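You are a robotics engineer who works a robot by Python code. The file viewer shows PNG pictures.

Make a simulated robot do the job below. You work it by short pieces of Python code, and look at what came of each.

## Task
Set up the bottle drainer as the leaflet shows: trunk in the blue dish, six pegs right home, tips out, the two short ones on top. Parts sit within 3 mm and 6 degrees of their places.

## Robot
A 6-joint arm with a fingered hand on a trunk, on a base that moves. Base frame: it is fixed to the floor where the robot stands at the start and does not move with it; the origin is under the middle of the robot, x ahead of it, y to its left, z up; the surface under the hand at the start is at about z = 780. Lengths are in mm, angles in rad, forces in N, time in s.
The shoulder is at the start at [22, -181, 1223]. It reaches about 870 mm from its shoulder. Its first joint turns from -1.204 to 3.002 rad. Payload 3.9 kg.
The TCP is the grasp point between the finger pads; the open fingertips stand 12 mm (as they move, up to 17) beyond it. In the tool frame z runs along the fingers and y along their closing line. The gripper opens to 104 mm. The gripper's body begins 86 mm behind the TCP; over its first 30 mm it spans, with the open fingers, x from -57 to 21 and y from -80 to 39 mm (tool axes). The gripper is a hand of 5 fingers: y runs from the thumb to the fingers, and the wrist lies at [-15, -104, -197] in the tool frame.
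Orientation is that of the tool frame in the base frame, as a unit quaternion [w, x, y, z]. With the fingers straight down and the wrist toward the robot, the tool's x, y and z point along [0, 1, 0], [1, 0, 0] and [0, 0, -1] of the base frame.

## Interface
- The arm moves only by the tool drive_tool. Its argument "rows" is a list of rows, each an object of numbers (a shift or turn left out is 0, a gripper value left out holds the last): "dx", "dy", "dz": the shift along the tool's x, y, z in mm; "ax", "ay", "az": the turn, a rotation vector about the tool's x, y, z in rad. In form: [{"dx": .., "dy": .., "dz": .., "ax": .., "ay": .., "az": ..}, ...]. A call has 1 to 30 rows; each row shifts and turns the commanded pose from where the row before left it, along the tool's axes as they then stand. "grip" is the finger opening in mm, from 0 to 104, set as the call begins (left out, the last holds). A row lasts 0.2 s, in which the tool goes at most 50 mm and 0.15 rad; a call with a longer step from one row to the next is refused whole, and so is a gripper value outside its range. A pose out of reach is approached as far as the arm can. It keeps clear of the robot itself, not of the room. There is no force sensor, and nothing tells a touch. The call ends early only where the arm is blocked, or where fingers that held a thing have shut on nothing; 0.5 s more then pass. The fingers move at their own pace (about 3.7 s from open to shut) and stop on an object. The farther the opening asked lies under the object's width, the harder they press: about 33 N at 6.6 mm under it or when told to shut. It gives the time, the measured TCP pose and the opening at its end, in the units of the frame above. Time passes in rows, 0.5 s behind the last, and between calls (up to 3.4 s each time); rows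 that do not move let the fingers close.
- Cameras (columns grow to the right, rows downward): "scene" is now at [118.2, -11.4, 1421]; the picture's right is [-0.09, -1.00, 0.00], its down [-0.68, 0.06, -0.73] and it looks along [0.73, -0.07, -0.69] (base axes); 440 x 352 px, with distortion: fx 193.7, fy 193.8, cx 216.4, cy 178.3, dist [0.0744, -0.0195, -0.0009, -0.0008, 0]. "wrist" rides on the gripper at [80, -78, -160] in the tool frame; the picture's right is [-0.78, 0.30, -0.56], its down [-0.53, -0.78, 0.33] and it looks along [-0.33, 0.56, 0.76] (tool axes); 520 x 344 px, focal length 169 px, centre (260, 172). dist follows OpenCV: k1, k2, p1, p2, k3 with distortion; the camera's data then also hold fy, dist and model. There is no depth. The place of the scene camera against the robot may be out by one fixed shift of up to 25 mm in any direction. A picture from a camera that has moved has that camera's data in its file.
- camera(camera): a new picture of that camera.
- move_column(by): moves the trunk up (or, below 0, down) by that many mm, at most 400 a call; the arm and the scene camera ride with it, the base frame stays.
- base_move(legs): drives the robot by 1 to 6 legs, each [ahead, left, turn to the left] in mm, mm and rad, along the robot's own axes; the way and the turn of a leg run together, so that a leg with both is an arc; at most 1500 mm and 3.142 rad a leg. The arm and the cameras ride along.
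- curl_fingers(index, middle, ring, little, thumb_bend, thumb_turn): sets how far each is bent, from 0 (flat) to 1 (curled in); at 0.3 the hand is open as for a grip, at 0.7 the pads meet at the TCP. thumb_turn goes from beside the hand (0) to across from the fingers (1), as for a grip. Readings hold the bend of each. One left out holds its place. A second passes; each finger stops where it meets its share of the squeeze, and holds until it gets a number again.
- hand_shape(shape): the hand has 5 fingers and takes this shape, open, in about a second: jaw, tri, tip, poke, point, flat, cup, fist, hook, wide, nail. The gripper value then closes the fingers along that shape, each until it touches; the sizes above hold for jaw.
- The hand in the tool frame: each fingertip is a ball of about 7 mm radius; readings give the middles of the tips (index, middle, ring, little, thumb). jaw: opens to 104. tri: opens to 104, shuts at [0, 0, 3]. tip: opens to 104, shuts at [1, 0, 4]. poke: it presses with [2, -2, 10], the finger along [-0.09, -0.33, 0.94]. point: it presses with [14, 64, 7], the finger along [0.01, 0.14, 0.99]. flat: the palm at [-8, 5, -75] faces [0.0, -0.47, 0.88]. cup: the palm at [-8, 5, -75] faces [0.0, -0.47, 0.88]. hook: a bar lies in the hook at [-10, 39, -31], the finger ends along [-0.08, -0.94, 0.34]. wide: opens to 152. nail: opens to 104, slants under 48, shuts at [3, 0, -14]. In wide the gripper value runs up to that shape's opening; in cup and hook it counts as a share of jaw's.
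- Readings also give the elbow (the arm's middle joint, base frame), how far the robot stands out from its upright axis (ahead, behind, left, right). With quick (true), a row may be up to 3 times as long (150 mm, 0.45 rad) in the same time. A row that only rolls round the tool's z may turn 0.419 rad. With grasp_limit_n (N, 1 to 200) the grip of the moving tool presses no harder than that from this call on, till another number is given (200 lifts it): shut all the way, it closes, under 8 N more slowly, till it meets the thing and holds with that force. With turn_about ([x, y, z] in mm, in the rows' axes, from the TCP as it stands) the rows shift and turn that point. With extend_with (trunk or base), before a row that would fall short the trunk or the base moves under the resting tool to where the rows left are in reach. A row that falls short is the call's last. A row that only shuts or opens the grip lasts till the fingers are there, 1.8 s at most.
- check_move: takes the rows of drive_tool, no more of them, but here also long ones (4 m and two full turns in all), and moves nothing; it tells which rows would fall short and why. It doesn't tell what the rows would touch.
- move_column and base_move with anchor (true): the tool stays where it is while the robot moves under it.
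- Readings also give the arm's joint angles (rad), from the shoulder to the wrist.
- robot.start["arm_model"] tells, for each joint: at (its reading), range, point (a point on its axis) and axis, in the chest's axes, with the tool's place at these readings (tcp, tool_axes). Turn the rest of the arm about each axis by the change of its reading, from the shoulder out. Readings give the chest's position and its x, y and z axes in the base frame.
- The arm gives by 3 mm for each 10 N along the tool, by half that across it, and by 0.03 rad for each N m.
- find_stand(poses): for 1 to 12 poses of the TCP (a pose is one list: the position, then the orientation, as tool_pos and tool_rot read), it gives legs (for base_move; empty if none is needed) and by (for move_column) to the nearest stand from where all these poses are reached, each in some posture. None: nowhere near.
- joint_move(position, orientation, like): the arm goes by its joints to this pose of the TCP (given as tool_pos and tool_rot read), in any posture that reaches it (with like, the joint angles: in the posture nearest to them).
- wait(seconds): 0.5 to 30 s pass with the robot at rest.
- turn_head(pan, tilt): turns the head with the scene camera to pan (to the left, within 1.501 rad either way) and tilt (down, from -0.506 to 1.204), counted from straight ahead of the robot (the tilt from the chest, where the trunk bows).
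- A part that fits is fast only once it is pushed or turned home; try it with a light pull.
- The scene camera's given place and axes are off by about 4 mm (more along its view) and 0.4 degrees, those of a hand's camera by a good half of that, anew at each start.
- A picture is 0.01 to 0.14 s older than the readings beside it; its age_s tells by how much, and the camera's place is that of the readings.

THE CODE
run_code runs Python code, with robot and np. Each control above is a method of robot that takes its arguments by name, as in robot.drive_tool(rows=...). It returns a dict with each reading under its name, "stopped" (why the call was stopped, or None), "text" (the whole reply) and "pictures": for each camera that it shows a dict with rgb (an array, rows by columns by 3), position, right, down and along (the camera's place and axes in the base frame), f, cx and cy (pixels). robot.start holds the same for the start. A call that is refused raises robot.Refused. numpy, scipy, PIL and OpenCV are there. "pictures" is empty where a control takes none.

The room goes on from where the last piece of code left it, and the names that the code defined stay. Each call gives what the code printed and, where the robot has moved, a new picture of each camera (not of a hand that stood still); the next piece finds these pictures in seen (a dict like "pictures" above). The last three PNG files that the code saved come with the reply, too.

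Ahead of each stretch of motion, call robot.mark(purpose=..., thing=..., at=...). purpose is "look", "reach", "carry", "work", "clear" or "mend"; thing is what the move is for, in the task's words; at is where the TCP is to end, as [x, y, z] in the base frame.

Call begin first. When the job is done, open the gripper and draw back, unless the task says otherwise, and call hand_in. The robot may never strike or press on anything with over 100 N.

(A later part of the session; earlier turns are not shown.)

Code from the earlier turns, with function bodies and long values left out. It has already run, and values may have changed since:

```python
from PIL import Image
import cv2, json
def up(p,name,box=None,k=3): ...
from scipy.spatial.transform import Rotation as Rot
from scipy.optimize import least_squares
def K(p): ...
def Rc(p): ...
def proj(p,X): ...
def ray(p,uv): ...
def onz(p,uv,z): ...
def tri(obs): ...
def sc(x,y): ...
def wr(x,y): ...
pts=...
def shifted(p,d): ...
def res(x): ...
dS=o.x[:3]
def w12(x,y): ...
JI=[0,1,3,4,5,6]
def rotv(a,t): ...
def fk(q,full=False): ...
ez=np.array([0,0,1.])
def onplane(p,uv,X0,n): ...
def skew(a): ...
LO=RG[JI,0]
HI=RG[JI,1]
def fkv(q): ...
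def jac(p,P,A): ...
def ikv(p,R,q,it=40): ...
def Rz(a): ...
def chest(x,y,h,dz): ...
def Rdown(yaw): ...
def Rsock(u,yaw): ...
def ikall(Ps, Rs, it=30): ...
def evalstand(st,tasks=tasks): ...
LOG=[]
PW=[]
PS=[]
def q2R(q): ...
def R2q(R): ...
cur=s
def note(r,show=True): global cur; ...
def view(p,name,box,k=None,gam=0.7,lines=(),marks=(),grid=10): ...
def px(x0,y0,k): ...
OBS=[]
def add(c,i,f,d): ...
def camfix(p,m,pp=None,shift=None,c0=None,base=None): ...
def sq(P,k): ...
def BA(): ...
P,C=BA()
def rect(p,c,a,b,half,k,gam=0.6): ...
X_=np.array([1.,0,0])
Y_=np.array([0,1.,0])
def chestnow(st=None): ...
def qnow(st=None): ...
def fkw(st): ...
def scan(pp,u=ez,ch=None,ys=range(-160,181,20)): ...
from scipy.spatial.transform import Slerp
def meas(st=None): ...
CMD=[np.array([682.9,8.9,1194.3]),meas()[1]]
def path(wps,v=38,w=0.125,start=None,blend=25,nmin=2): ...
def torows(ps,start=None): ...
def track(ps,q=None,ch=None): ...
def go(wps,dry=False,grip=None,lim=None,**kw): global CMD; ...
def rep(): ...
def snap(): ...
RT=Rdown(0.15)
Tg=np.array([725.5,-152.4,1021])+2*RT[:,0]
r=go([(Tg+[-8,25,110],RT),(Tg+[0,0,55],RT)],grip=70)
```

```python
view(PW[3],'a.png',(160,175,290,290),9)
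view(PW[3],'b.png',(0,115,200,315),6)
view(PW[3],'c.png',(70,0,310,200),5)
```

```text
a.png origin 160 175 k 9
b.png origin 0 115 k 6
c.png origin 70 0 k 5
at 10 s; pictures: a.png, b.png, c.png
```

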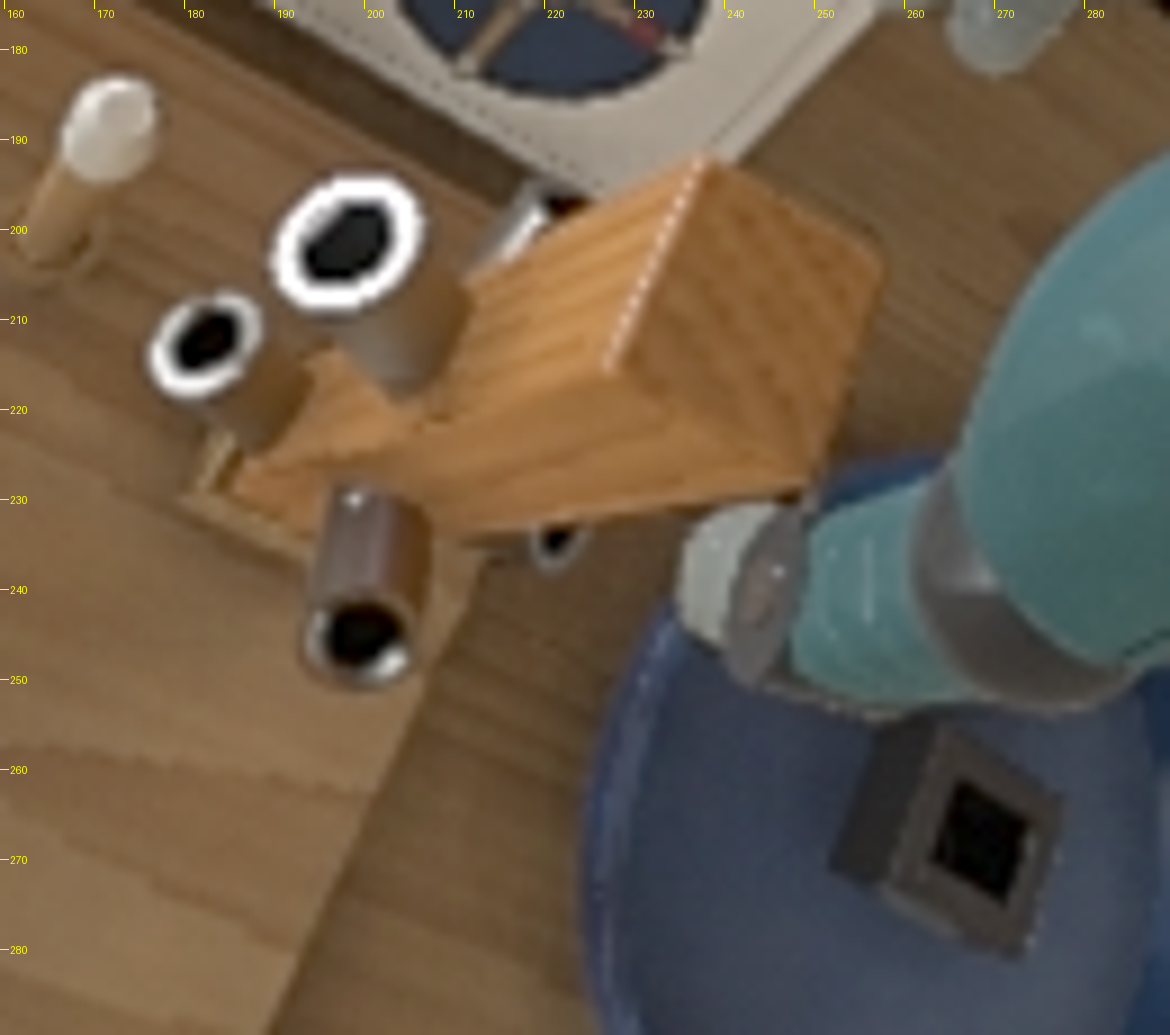

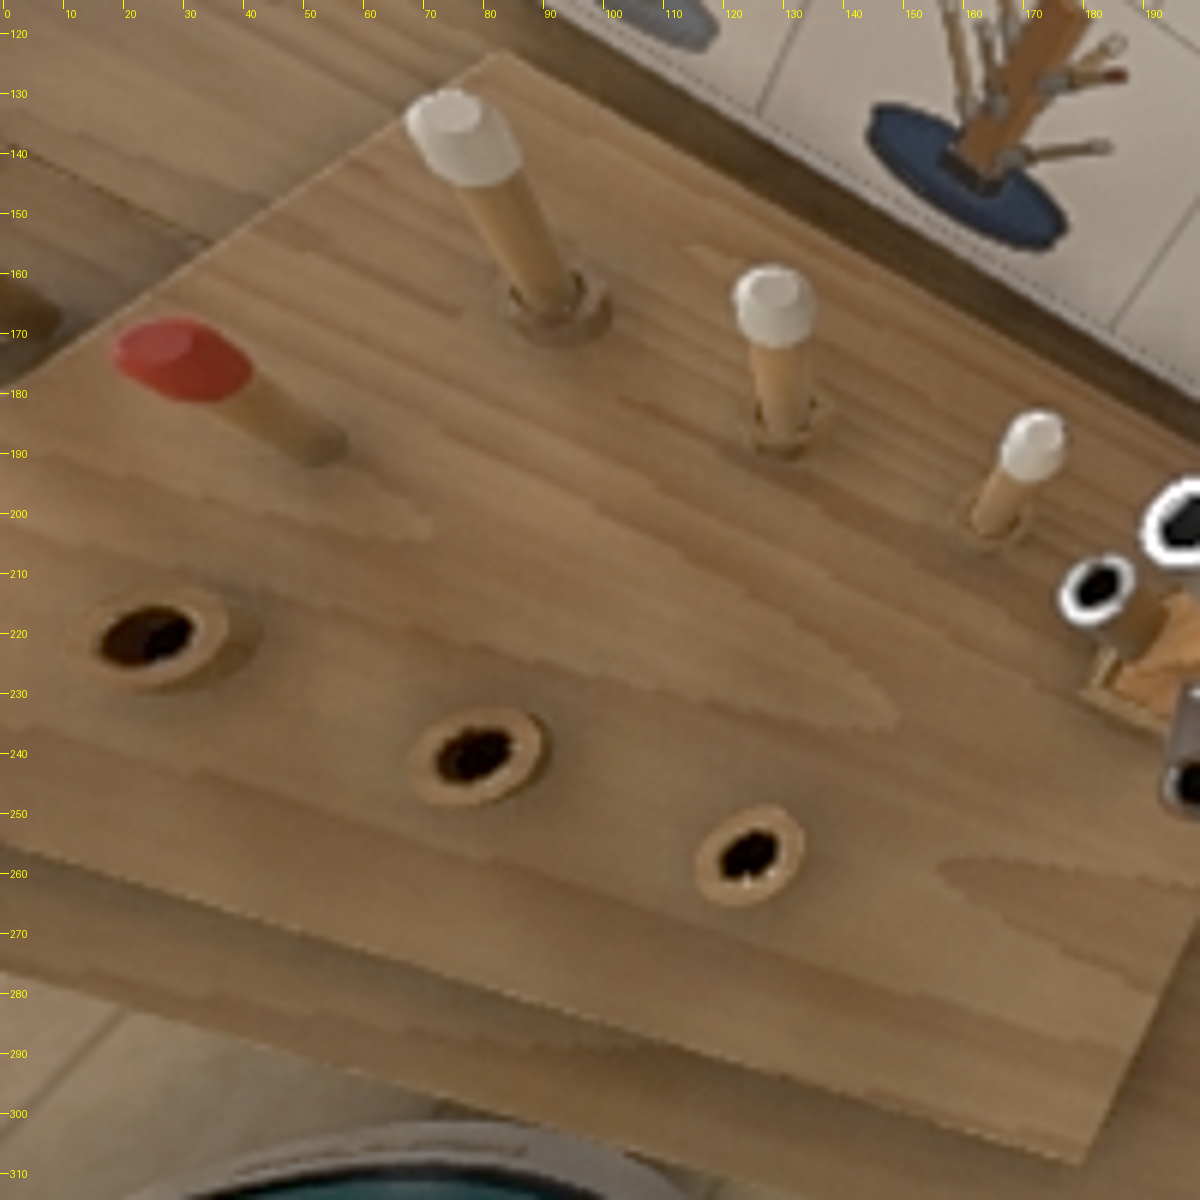

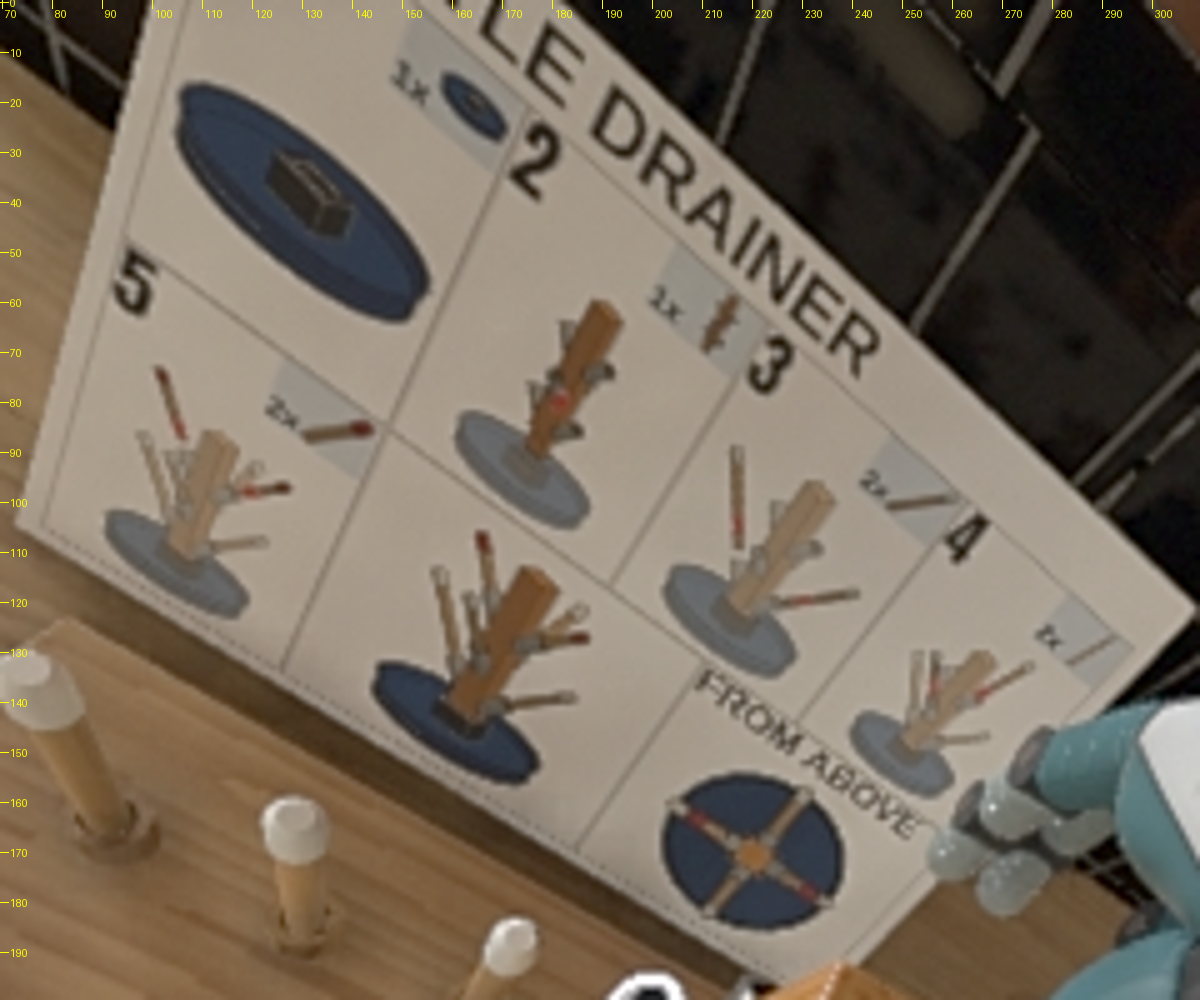

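```python
add('w',3,px(160,175,9),{'T-+':(607,372),'T++':(703,154),'T+-':(885,260),'mL3':(347,242),'mL1':(206,344),'mN2':(361,640),'w4 tip':(109,129),'D-+':(882,900),'D++':(945,720),'D+-':(1066,798),'D--':(1020,960),'Dc':(981,843),'Db-+':(828,866)})
add('w',3,px(0,115,6),{'w2 tip':(465,137),'w3 tip':(774,306),'red2 tip':(182,360),'red2 foot':(315,443),'h1':(147,637),'h2':(474,755),'h3':(749,855),'board BL':(500,48),'board FR':(1080,1164)})
add('w',0,wr,{'board FR':(862,1007)})
add('w',3,px(70,0,5),{'leaf BL':(14,523)})
def sq(P,k): 
    a=1 if k[-2]=='+' else -1;b=1 if k[-1]=='+' else -1
    return P[:3]+Rz(P[3])@np.array([a*P[4],b*P[-1],0])/2
def BA(skip=()):
    par={'mw':np.zeros(6),'ms':np.zeros(6),'sh':dS.copy(),'b0':np.zeros(3),'T':np.array([726,-152,1043,.13,33]),'D':np.array([738,-368,830,.03,44,52]),'Db':np.array([790.])}
    for c,i,k,uv in OBS:
        par[c+str(i)+'p']=np.zeros(6)
        if k[0] not in 'TD' and k not in par:
            ob=[((PW if c_=='w' else PS)[i_],u) for c_,i_,k_,u in OBS if k_==k]
            par[k]=tri(ob)[0]
    ks=list(par);ix=np.cumsum([0]+[len(par[k]) for k in ks])
    un=lambda x:{k:x[ix[j]:ix[j+1]] for j,k in enumerate(ks)}
    def cams(P):
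        C={}
        for c,i,k,uv in OBS:
            if (c,i) in C: continue
            b=P['b0'] if i<2 else None
            C[c,i]=camfix(PW[i],P['mw'],P[c+str(i)+'p'],None,-.5,b) if c=='w' else camfix(PS[i],P['ms'],P[c+str(i)+'p'],Rz(PS[i]['st']['robot x, y, heading'][2])@P['sh'],None,b)
        return C
    def f(x):
        P=un(x);C=cams(P);r=[]
        for c,i,k,uv in OBS:
            if k=='Dc':X=P['D'][:3]-[0,0,1]
            elif k[:2]=='Db':X=sq(P['D'],k);X[2]=P['Db'][0]
            elif k[0] in 'TD':X=sq(P[k[0]],k)
            else:X=P[k]
            r+=list((proj(C[c,i],X)[0]-uv)/(0.6 if 'foot' in k else 0.3))
        r+=list(P['mw']/np.r_[[1.8]*3,[.003]*3])+list(P['ms']/np.r_[[3]*3,[.006]*3])+list(P['sh']/15)+list(P['b0']/[2,2,.003])
        for c,i in C:r+=list(P[c+str(i)+'p']/np.r_[[.5]*3,[.0012]*3])
        for k in('red1 foot','w1 foot','table BL'):r.append((P[k][2]-780)/5)
        return np.array(r)
    o=least_squares(f,np.concatenate([par[k] for k in ks]),x_scale='jac',loss='soft_l1',f_scale=1.5)
    P=un(o.x);sd=un(np.sqrt(np.diag(np.linalg.pinv(o.jac.T@o.jac))))
    for k in ks:
        if k[-1]!='p' or 'tip' in k:print(k,P[k].round(3 if len(P[k])!=3 or k=='b0' else 1),sd[k].round(3 if len(P[k])!=3 else 1))
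    rr=o.fun[:2*len(OBS)].reshape(-1,2);print('rms',rr.std(),[(OBS[j][:3],rr[j].round(1)) for j in range(len(OBS)) if np.abs(rr[j]).max()>2])
    return P,cams(P)
P,C=BA()
def circ(c,n,r,m=33):
    n=np.asarray(n,float)/np.linalg.norm(n);a=np.cross(n,[.3,.5,.81]);a/=np.linalg.norm(a);b=np.cross(n,a);t=np.linspace(0,2*np.pi,m)
    return np.asarray(c)+r*(np.cos(t)[:,None]*a+np.sin(t)[:,None]*b)
c=C['w',3];ft=[CMD[0]+CMD[1]@f for f in np.array(PW[3]['st']['fingertips'])[[0,1,4]]]
view(c,'a.png',(225,145,305,255),10,lines=[circ(f,f-c['position'],7) for f in ft])
Image.fromarray(np.hstack([rect(C[k],P['D'][:3],-Y_,-X_,40,8,.5) for k in[('w',2),('w',3)]])).save('b.png')
```

```text
mw [-0.297 -1.964 -0.035  0.001  0.002 -0.   ] [1.658 2.129 1.633 0.003 0.003 0.003]
ms [ 2.244  1.913 -1.683  0.006 -0.003 -0.002] [3.227 3.16  3.066 0.005 0.004 0.003]
sh [-8.6 -6.4 -4.6] [4.  4.  4.9]
b0 [-0.007 -0.086  0.   ] [1.  1.3 0. ]
T [ 723.865 -150.114 1045.282    0.158   33.916] [2.422 2.075 2.682 0.009 0.429]
D [ 736.012 -367.127  829.992    0.046   44.149   50.747] [2.746 2.916 3.71  0.009 0.601 0.781]
Db [797.771] [3.954]
red1 tip [623.8 243.8 861.4] [2.4 2.7 3.1]
red1 foot [624.9 243.4 780.2] [2.7 3.  3.6]
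w1 tip [634.  170.3 899.7] [2.3 2.4 2.9]
w1 foot [633.8 169.  780. ] [2.7 2.8 3.7]
red2 tip [643.3  95.2 871.4] [2.2 2.2 2.5]
red2 foot [643.8  96.  789.1] [2.5 2.6 4.1]
w2 tip [710.5  88.2 910.9] [2.4 2.3 2.5]
w3 tip [720.8  13.7 910. ] [2.4 2.1 2.7]
h1 [590.7  71.3 809.8] [2.2 2.2 2.8]
h2 [601.3  -2.8 809.4] [2.2 2.1 2.9]
board BL [768.6 171.4 788.2] [2.8 2.7 3.2]
leaf TL [ 950.6  241.2 1036.2] [6.2 4.1 4.2]
leaf BL [788.5 215.6 785.7] [2.9 2.8 3.2]
table BL [971.  508.4 777. ] [5.1 5.1 4.3]
board FL [532.6 135.1 798.2] [2.3 2.7 6.9]
w4 tip [729.8 -60.6 913.3] [2.5 2.1 3.3]
h3 [611.6 -77.4 806.2] [2.2 2.1 4. ]
mL3 [ 717.2 -104.2  983.8] [2.5 2.  3.4]
mL1 [ 715.7 -103.6  878.2] [2.5 2.1 3.7]
mN2 [ 677.6 -154.9  932.8] [2.3 2.1 3.2]
board FR [ 582.  -228.1  785.3] [2.3 2.7 5.6]
rms 0.8322400652309861 [(('w', 0, 'T-+'), array([-2.7,  0.4])), (('w', 0, 'T++'), array([-2.4, -0.4])), (('w', 2, 'board FL'), array([2. , 0.2])), (('w', 3, 'D-+'), array([ 1.8, -6.8]))]
a.png origin 225 145 k 10
at 10 s; pictures: a.png, b.png
```

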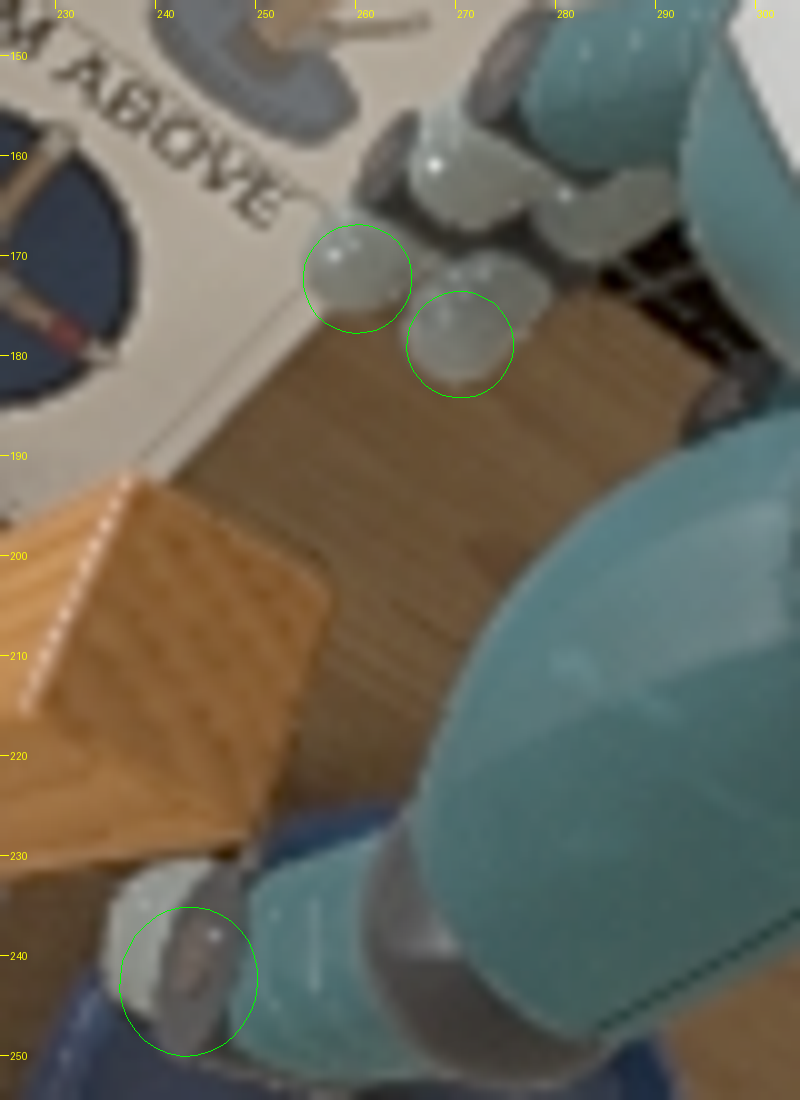

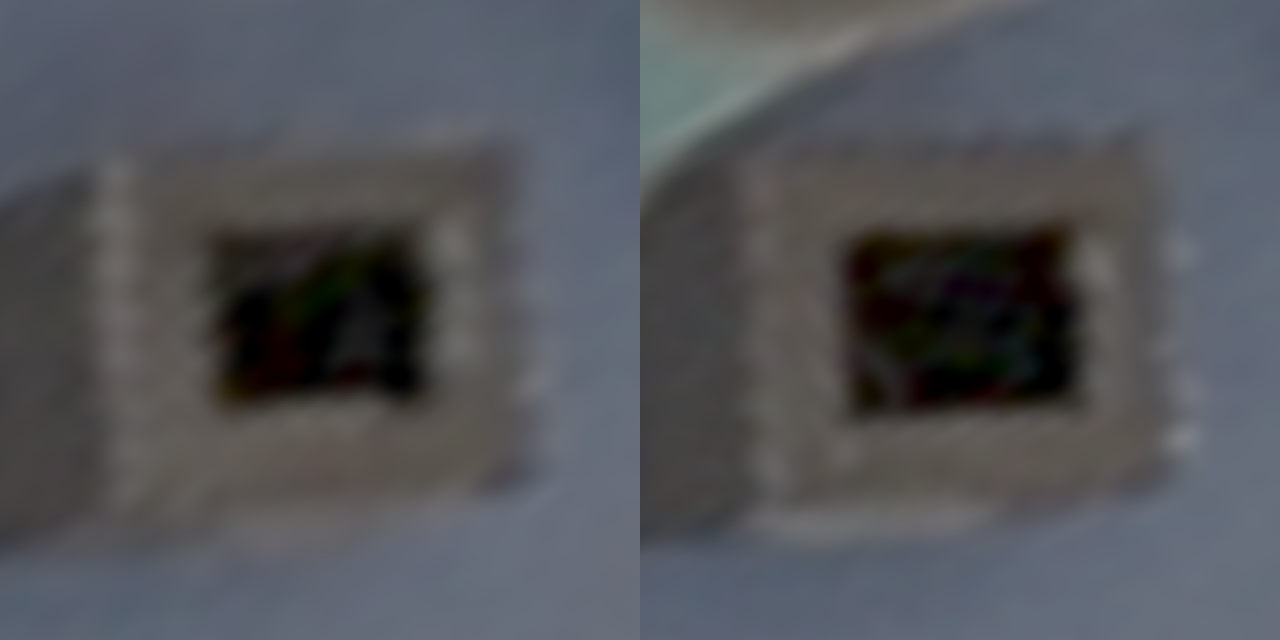

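```python
OBS=[o_ for o_ in OBS if o_[:3]!=('w',3,'D-+')]
def grip(g,lim=None,n=1):
    kw={} if lim is None else {'grasp_limit_n':lim}
    r=note(robot.drive_tool(rows=[{'dx':0}]*n,grip=g,**kw),False);print(r['stopped'],r['fingertips']);rep();return r
RT=Rdown(0.153);Tg=np.array([724.8,-151.4,1021])
go([(Tg,RT)],v=20,grip=52)
grip(20)
snap()
view(PW[-1],'a.png',(170,150,310,290),8)
```

```text
rows 6 err 0.000 sv 0.45 margin 0.36 qend [ 0.52  0.03  1.61 -0.14 -1.51  0.25]
t 11.5 cmd [ 724.8 -151.4 1021. ] meas-cmd (tool) [ 0.1 -0.8 -1.9] [-0.     0.003  0.006] gap 51.7 chest z 1343.0
None [[7.6, 21.8, 3.8], [-9.0, 20.8, 3.0], [-23.8, -6.7, -61.1], [-36.7, -7.0, -67.7], [0.3, -24.1, 2.6]]
t 12.9 cmd [ 724.8 -151.4 1021. ] meas-cmd (tool) [ 0.5 -1.2 -1.9] [0.003 0.003 0.003] gap 25.6 chest z 1343.0
snap 4 [ 0.5 -1.2 -1.9] cam in cmd [  79.7  -78.7 -160.3] gap 25.6 [[7.6, 21.8, 3.8], [-9.0, 20.8, 3.0], [-23.8, -6.7, -61.1], [-36.7, -7.0, -67.7], [0.3, -24.1, 2.6]]
a.png origin 170 150 k 8
at 13 s; pictures: scene, wrist, a.png
```

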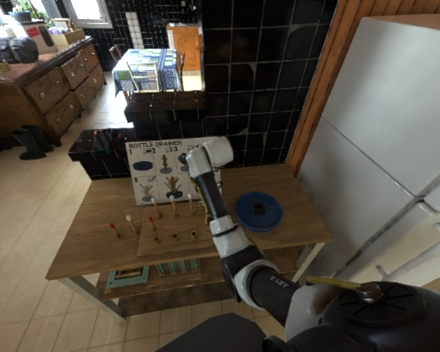

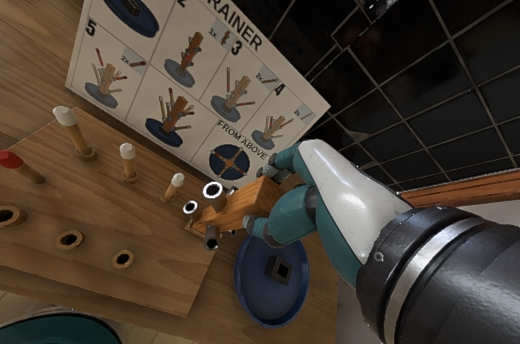

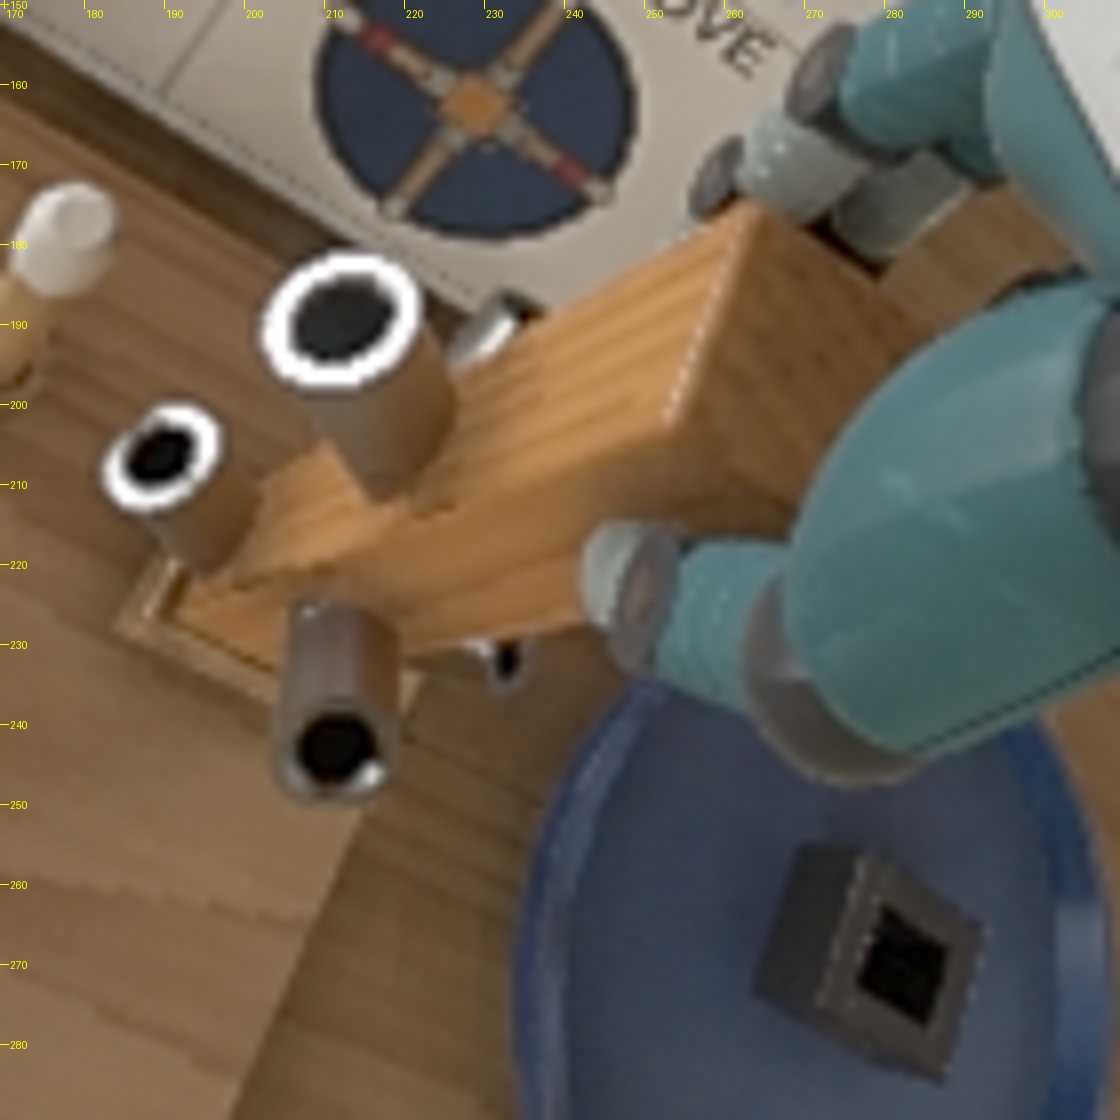

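```python
add('w',4,px(170,150,8),{'w4 tip':(64,239),'D-+':(815,1012),'D++':(866,848),'D+-':(990,928),'D--':(945,1085),'Dc':(904,966),'Db-+':(751,992),'Db++':(801,840)})
RDi=Rdown(0.046)
robot.mark(purpose='carry',thing='trunk',at=[736,-367,1030])
go([(Tg+[0,0,72],RT),(np.array([731,-275,1097.]),Rdown(0.09))],v=25,blend=15)
snap()
view(PW[-1],'a.png',(130,150,310,300),7)
view(PS[-1],'b.png',(170,130,300,240),9)
```

```text
rows 11 err 0.000 sv 0.33 margin 0.28 qend [ 0.51  0.43  1.82  0.22 -1.72  0.36]
t 15.6 cmd [ 731. -275. 1097.] meas-cmd (tool) [-0.7 -1.9  0.3] [ 0.001  0.004 -0.006] gap 25.3 chest z 1342.3
snap 5 [-0.7 -1.9  0.3] cam in cmd [  80.6  -79.3 -158.8] gap 25.3 [[7.5, 20.1, 3.6], [-8.9, 20.3, 3.7], [-24.1, -4.4, -66.8], [-36.5, -5.0, -69.8], [-1.4, -24.5, 3.4]]
a.png origin 130 150 k 7
b.png origin 170 130 k 9
at 16 s; pictures: scene, wrist, a.png, b.png
```

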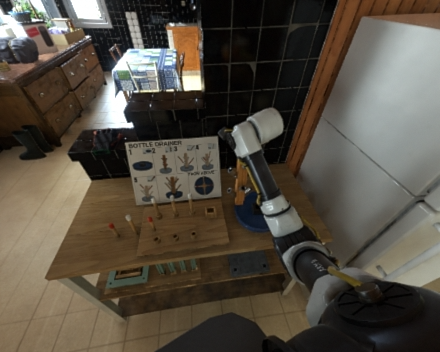

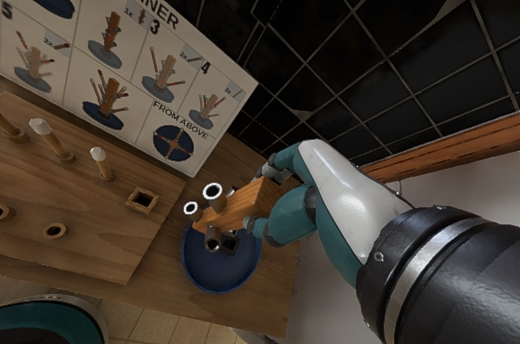

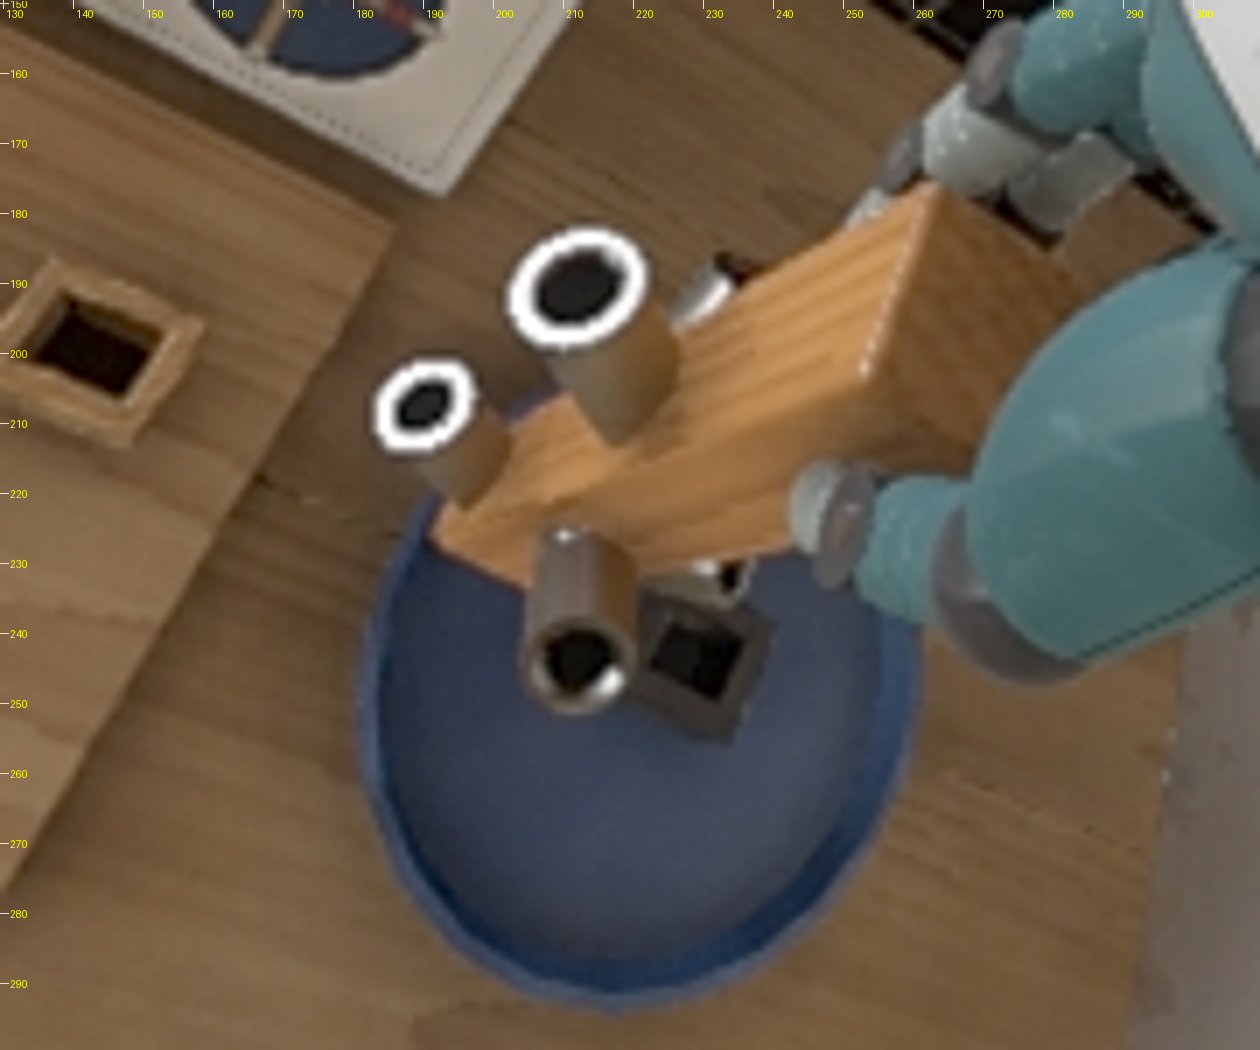

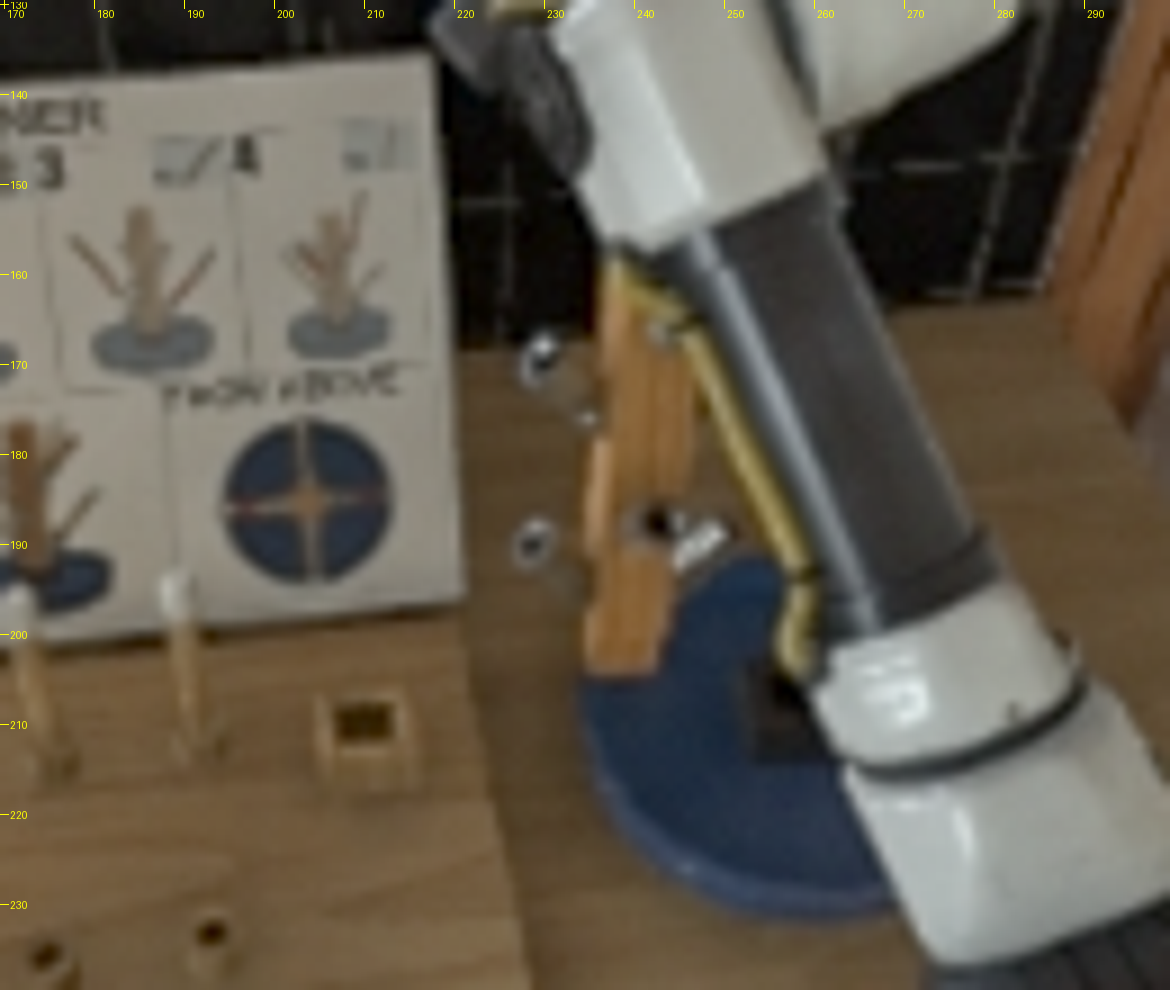

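```python
view(PW[5],'a.png',(175,170,275,260),12)
view(PW[4],'b.png',(175,170,275,260),12)
view(PW[5],'c.png',(20,110,170,260),8)
```

```text
a.png origin 175 170 k 12
b.png origin 175 170 k 12
c.png origin 20 110 k 8
at 16 s; pictures: a.png, b.png, c.png
```

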